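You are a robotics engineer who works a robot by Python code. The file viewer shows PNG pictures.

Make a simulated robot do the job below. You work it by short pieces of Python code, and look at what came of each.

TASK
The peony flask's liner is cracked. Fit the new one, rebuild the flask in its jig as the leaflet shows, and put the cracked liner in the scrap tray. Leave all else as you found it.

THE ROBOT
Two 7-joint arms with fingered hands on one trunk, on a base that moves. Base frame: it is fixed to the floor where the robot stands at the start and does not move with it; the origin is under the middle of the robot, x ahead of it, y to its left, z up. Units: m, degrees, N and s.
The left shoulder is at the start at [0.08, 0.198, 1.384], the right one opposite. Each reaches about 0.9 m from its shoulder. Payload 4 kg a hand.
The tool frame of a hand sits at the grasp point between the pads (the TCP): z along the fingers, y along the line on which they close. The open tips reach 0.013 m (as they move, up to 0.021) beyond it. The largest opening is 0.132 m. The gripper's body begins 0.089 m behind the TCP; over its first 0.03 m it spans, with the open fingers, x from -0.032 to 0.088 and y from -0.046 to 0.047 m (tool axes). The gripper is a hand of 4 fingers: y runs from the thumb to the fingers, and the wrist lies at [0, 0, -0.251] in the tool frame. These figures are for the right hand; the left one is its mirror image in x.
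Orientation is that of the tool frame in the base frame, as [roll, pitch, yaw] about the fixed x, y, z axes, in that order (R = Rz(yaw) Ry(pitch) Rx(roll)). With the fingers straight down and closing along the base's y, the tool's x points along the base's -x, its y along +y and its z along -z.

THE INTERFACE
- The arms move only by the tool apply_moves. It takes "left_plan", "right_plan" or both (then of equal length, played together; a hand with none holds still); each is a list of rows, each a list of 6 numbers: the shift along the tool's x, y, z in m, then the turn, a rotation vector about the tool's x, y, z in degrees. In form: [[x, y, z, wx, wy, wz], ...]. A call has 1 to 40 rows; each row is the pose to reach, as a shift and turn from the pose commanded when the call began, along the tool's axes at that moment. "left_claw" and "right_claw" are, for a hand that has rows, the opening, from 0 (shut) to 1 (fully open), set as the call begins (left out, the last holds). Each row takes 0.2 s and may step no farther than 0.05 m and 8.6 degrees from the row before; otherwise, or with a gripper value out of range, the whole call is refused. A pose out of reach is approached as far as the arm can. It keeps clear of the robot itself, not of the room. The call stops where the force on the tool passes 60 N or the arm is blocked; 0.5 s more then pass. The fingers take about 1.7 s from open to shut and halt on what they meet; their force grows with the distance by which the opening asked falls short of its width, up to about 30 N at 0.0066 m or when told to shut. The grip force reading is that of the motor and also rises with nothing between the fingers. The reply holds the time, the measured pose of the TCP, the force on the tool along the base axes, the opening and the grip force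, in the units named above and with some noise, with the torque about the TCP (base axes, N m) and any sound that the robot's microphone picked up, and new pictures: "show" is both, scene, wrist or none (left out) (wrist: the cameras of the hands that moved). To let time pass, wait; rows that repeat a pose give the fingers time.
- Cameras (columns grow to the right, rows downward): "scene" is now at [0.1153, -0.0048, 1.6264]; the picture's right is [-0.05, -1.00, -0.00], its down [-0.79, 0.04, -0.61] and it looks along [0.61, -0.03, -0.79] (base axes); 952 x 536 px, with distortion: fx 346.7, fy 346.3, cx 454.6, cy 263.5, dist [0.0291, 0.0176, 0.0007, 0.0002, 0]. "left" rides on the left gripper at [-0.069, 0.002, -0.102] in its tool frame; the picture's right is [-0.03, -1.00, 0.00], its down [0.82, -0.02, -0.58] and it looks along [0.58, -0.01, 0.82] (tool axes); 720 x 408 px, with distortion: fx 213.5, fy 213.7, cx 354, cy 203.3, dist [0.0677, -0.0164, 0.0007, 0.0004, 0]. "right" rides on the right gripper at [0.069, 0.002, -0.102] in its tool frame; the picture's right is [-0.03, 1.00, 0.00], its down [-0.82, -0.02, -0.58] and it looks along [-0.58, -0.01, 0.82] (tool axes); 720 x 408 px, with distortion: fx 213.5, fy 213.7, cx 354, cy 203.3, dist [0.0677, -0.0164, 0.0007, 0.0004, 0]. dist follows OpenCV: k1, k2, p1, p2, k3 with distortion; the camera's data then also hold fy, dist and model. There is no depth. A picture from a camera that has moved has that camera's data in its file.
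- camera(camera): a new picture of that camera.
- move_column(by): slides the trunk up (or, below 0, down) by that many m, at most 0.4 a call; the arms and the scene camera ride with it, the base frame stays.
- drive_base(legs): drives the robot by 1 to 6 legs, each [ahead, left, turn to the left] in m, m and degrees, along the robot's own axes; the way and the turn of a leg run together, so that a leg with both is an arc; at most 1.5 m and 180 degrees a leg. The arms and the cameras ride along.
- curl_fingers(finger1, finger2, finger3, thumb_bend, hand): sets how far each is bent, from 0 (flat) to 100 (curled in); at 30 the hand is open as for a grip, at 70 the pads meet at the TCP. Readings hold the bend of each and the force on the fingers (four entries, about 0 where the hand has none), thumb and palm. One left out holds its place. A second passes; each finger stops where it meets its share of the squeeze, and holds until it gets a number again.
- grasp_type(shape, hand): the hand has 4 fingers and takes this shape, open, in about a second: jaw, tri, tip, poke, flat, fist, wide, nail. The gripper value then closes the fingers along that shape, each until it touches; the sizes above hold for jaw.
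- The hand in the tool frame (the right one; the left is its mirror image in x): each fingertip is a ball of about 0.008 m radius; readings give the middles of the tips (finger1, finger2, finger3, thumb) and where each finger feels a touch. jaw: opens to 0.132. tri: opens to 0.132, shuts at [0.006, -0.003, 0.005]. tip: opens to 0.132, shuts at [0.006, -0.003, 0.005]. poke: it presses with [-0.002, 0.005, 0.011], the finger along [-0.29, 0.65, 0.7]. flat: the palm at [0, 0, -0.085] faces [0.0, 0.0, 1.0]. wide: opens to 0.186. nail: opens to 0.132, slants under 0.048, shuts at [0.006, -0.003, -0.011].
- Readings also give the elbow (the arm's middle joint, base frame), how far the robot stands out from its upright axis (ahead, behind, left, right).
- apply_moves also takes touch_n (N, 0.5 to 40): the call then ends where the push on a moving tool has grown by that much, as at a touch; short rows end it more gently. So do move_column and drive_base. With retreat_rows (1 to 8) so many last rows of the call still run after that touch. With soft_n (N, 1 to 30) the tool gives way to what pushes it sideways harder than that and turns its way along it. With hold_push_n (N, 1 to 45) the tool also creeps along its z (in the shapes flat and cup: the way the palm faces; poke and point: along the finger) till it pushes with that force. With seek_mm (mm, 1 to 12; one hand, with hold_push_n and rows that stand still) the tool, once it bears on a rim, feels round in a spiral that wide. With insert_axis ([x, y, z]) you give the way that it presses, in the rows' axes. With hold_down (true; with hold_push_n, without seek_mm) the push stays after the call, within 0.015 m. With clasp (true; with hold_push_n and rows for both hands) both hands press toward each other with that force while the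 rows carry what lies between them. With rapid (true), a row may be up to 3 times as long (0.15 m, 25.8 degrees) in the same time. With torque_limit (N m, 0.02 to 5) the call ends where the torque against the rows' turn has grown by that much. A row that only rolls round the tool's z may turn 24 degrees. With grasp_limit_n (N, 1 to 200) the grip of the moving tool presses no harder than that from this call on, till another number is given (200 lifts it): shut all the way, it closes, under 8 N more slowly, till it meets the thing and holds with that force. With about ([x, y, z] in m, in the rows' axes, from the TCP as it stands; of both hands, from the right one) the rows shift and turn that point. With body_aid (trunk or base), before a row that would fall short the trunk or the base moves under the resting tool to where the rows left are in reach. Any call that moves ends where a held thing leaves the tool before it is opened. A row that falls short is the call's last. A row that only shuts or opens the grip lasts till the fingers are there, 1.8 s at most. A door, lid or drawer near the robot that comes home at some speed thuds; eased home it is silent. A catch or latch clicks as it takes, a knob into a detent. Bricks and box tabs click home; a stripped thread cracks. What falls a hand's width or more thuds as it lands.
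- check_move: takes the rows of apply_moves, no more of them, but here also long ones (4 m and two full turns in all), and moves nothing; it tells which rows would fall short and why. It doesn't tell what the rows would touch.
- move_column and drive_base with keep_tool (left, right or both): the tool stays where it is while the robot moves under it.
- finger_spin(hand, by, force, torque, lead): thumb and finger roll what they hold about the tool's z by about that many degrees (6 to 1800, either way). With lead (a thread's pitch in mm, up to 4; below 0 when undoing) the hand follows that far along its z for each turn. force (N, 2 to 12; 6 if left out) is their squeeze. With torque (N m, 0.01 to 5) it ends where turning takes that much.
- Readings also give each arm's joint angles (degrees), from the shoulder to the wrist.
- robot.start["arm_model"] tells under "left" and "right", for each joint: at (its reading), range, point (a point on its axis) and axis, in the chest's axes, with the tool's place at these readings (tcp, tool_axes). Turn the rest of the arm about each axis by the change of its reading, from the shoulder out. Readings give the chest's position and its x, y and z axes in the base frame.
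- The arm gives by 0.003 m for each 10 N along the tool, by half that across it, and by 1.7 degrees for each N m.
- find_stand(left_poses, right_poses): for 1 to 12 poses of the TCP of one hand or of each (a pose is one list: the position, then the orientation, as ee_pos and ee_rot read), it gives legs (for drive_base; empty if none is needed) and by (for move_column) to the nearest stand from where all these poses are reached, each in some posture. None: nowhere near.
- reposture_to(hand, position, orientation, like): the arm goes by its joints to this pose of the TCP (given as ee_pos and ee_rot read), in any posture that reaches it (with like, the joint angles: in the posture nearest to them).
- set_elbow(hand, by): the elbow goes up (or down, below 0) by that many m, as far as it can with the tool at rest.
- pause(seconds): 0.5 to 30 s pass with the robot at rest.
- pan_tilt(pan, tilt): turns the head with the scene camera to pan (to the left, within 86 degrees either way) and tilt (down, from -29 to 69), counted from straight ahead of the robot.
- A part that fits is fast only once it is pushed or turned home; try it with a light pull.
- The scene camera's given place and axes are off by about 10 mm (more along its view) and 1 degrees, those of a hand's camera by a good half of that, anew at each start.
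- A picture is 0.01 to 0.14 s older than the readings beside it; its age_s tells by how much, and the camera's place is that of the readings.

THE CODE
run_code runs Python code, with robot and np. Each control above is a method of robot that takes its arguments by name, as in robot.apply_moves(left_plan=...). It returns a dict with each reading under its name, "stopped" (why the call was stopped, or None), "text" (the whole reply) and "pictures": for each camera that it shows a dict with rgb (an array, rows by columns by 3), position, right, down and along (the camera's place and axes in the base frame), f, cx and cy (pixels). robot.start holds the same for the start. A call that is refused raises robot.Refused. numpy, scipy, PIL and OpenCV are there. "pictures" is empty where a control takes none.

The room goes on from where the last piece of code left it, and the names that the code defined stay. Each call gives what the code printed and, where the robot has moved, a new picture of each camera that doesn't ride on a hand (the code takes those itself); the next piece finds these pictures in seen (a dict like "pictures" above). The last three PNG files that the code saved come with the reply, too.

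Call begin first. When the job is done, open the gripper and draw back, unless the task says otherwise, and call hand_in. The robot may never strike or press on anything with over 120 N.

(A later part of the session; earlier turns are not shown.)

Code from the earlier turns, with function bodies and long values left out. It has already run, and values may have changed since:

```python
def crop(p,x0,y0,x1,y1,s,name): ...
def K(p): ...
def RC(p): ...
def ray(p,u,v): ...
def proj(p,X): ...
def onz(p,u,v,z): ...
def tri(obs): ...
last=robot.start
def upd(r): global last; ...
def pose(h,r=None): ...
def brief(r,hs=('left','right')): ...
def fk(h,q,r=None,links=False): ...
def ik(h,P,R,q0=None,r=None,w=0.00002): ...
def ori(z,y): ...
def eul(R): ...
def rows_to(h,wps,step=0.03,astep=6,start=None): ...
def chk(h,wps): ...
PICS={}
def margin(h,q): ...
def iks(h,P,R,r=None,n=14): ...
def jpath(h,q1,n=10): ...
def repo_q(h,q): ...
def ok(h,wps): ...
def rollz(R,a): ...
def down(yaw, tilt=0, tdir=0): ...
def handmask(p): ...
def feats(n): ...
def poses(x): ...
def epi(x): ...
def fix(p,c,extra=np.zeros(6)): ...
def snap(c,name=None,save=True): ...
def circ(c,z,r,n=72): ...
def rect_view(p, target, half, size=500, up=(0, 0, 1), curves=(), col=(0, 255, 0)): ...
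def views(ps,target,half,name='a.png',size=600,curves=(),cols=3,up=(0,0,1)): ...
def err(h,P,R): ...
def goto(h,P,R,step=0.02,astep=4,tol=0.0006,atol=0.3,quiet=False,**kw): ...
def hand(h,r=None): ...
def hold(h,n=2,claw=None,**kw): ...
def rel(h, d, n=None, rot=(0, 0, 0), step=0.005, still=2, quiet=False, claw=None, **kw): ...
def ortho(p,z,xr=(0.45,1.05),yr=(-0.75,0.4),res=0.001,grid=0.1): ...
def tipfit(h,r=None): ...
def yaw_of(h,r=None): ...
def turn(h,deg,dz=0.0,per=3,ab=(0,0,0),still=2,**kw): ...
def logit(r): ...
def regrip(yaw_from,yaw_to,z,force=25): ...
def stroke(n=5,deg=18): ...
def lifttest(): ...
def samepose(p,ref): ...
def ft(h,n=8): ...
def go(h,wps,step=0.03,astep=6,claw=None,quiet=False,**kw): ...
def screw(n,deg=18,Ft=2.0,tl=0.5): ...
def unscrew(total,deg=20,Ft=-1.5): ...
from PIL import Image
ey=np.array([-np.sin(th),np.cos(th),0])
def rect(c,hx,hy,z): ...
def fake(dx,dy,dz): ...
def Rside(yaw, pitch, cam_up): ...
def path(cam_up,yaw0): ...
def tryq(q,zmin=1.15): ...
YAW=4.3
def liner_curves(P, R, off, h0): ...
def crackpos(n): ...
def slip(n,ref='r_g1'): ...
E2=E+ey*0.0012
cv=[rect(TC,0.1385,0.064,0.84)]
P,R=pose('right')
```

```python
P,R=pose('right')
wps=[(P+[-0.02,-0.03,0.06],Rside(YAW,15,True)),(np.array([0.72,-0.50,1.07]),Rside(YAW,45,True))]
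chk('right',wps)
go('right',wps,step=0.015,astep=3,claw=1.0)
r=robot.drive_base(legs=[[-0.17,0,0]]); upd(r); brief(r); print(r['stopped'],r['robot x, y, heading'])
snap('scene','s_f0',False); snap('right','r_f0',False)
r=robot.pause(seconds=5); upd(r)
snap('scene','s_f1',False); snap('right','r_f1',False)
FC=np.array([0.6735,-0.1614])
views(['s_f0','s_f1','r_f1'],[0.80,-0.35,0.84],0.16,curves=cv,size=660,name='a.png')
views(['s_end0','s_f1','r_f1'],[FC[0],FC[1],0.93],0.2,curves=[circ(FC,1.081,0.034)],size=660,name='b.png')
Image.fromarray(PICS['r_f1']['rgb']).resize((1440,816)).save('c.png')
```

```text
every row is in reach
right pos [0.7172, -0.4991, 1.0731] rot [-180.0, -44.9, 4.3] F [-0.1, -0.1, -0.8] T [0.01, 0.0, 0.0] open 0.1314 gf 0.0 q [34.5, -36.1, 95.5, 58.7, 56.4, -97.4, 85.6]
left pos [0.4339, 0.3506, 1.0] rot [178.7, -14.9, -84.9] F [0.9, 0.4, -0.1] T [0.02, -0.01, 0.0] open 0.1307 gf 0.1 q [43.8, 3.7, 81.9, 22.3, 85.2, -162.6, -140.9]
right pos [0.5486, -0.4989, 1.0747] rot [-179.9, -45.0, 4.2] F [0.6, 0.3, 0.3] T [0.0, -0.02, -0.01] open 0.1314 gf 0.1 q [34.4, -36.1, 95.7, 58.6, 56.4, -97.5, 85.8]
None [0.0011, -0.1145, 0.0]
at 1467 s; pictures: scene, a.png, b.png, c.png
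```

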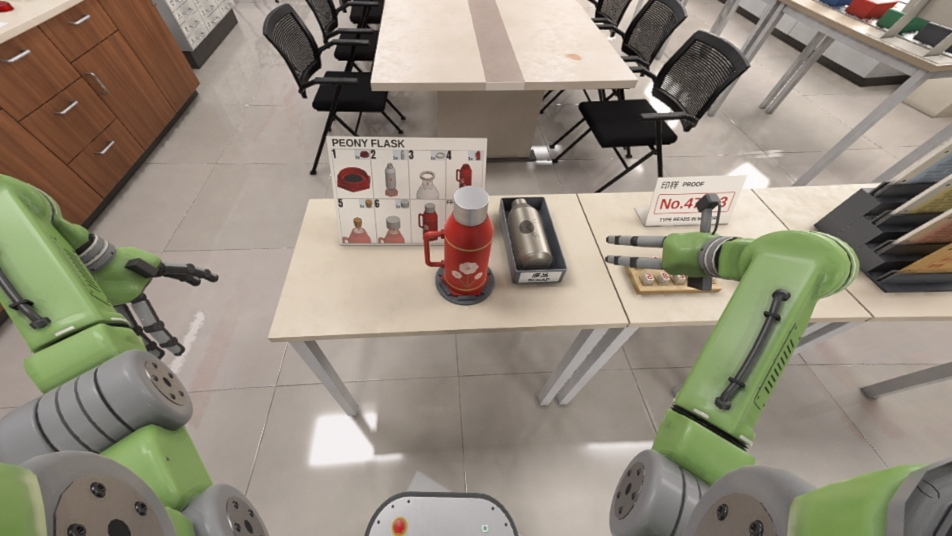

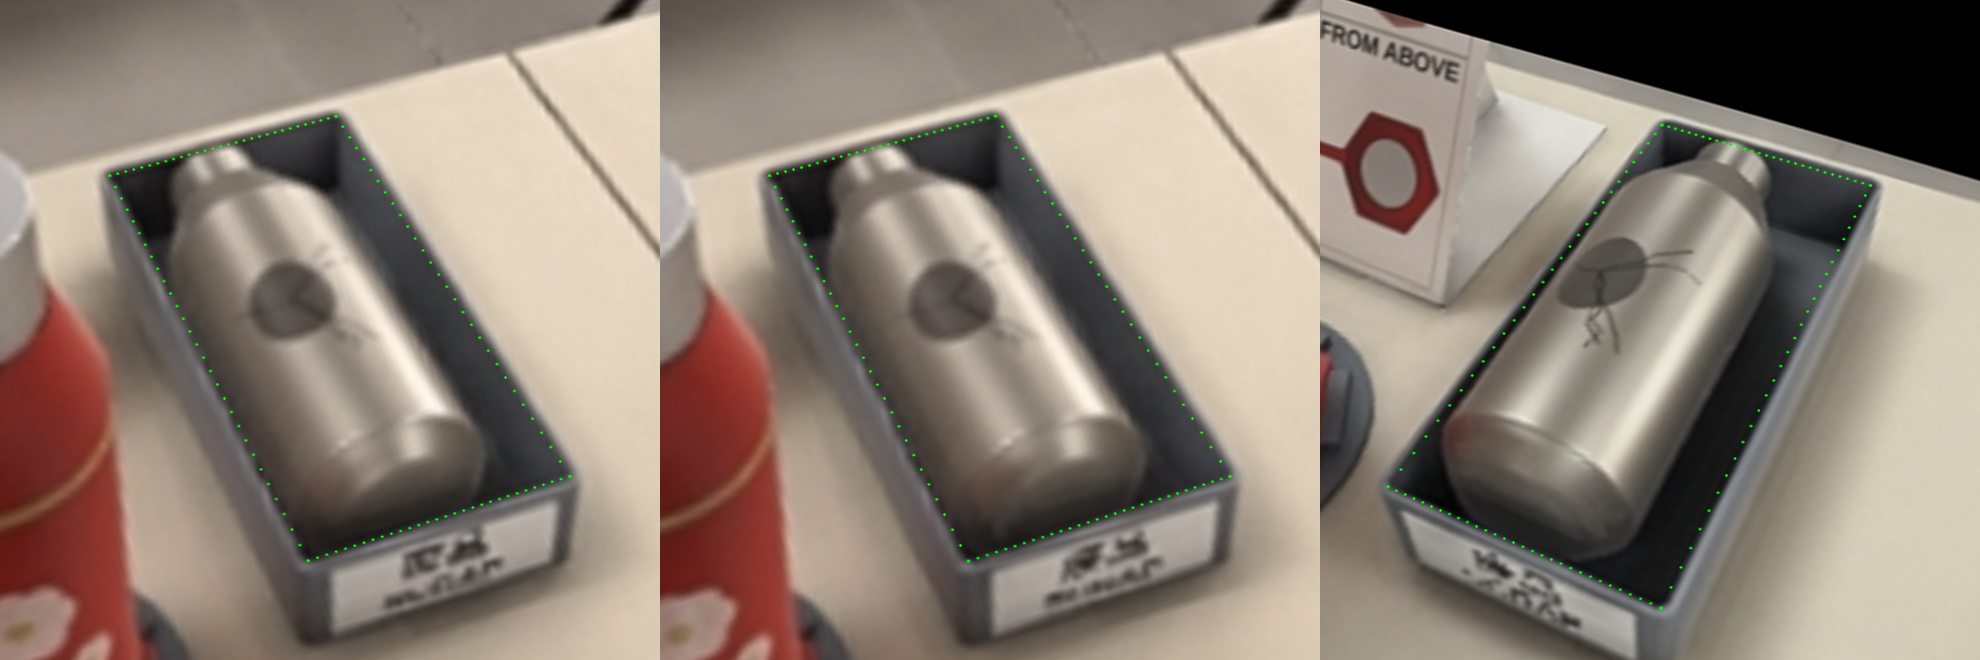

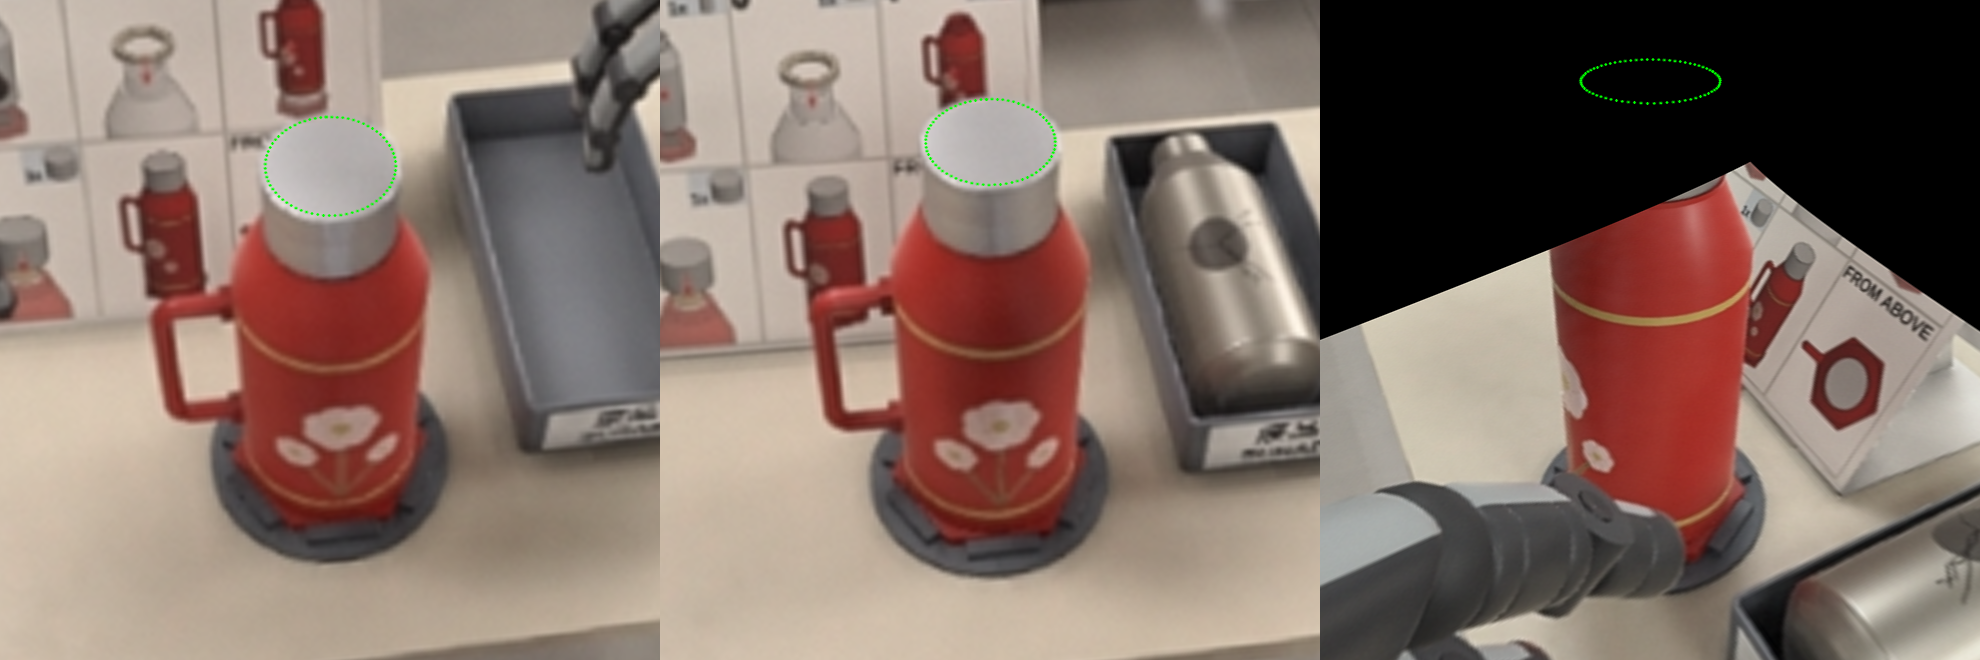

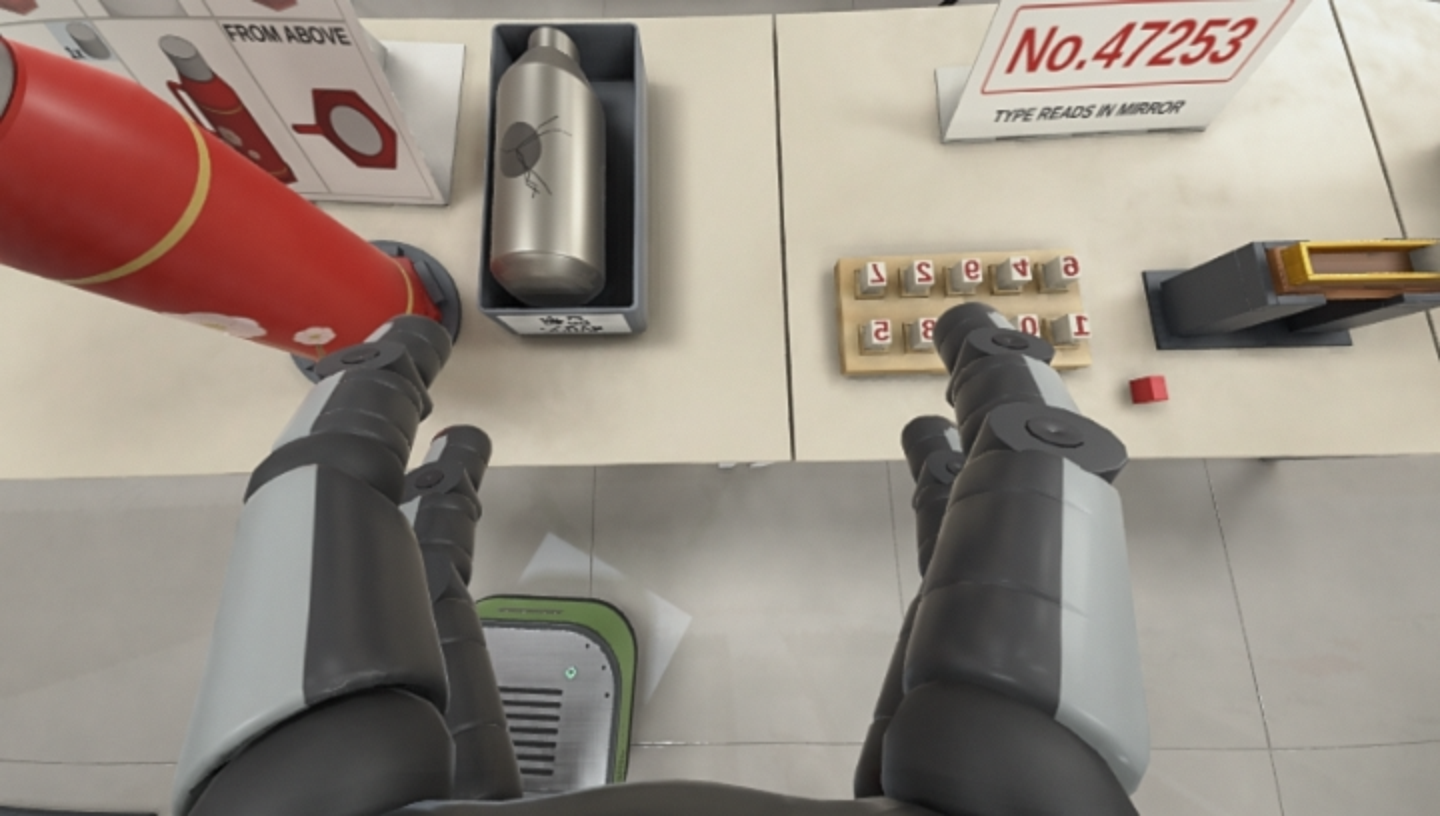

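```python
print(list(PICS.keys())[:6])
p0=robot.start['pictures']['scene']
Image.fromarray(np.vstack([p0['rgb'],PICS['s_f1']['rgb']])).resize((1428,1608)).save('a.png')
```

```text
['r1', 'l1', 'l2', 'l3', 'l4', 'l5']
at 1467 s; pictures: a.png
```

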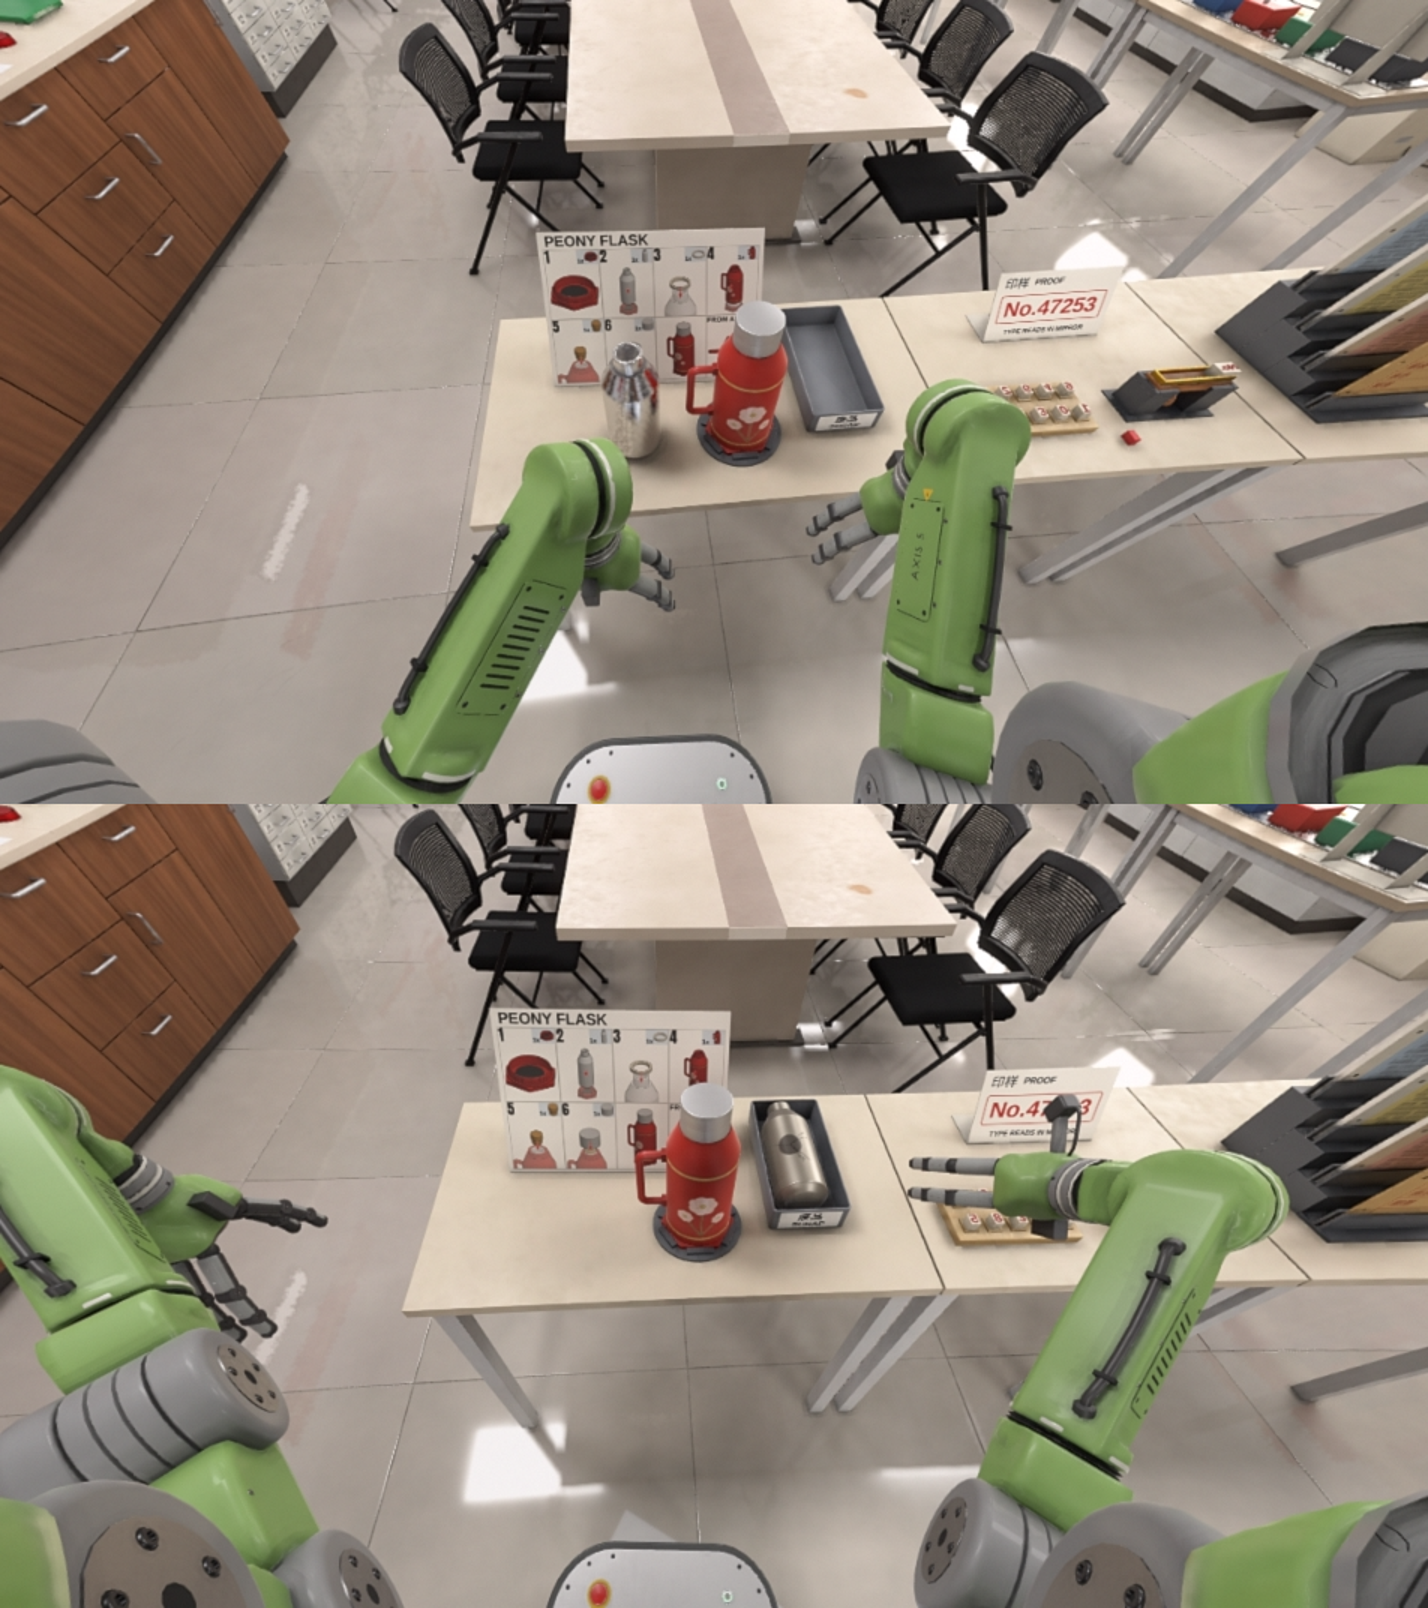

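Request:
hand_in()

```text
Handed in.
```

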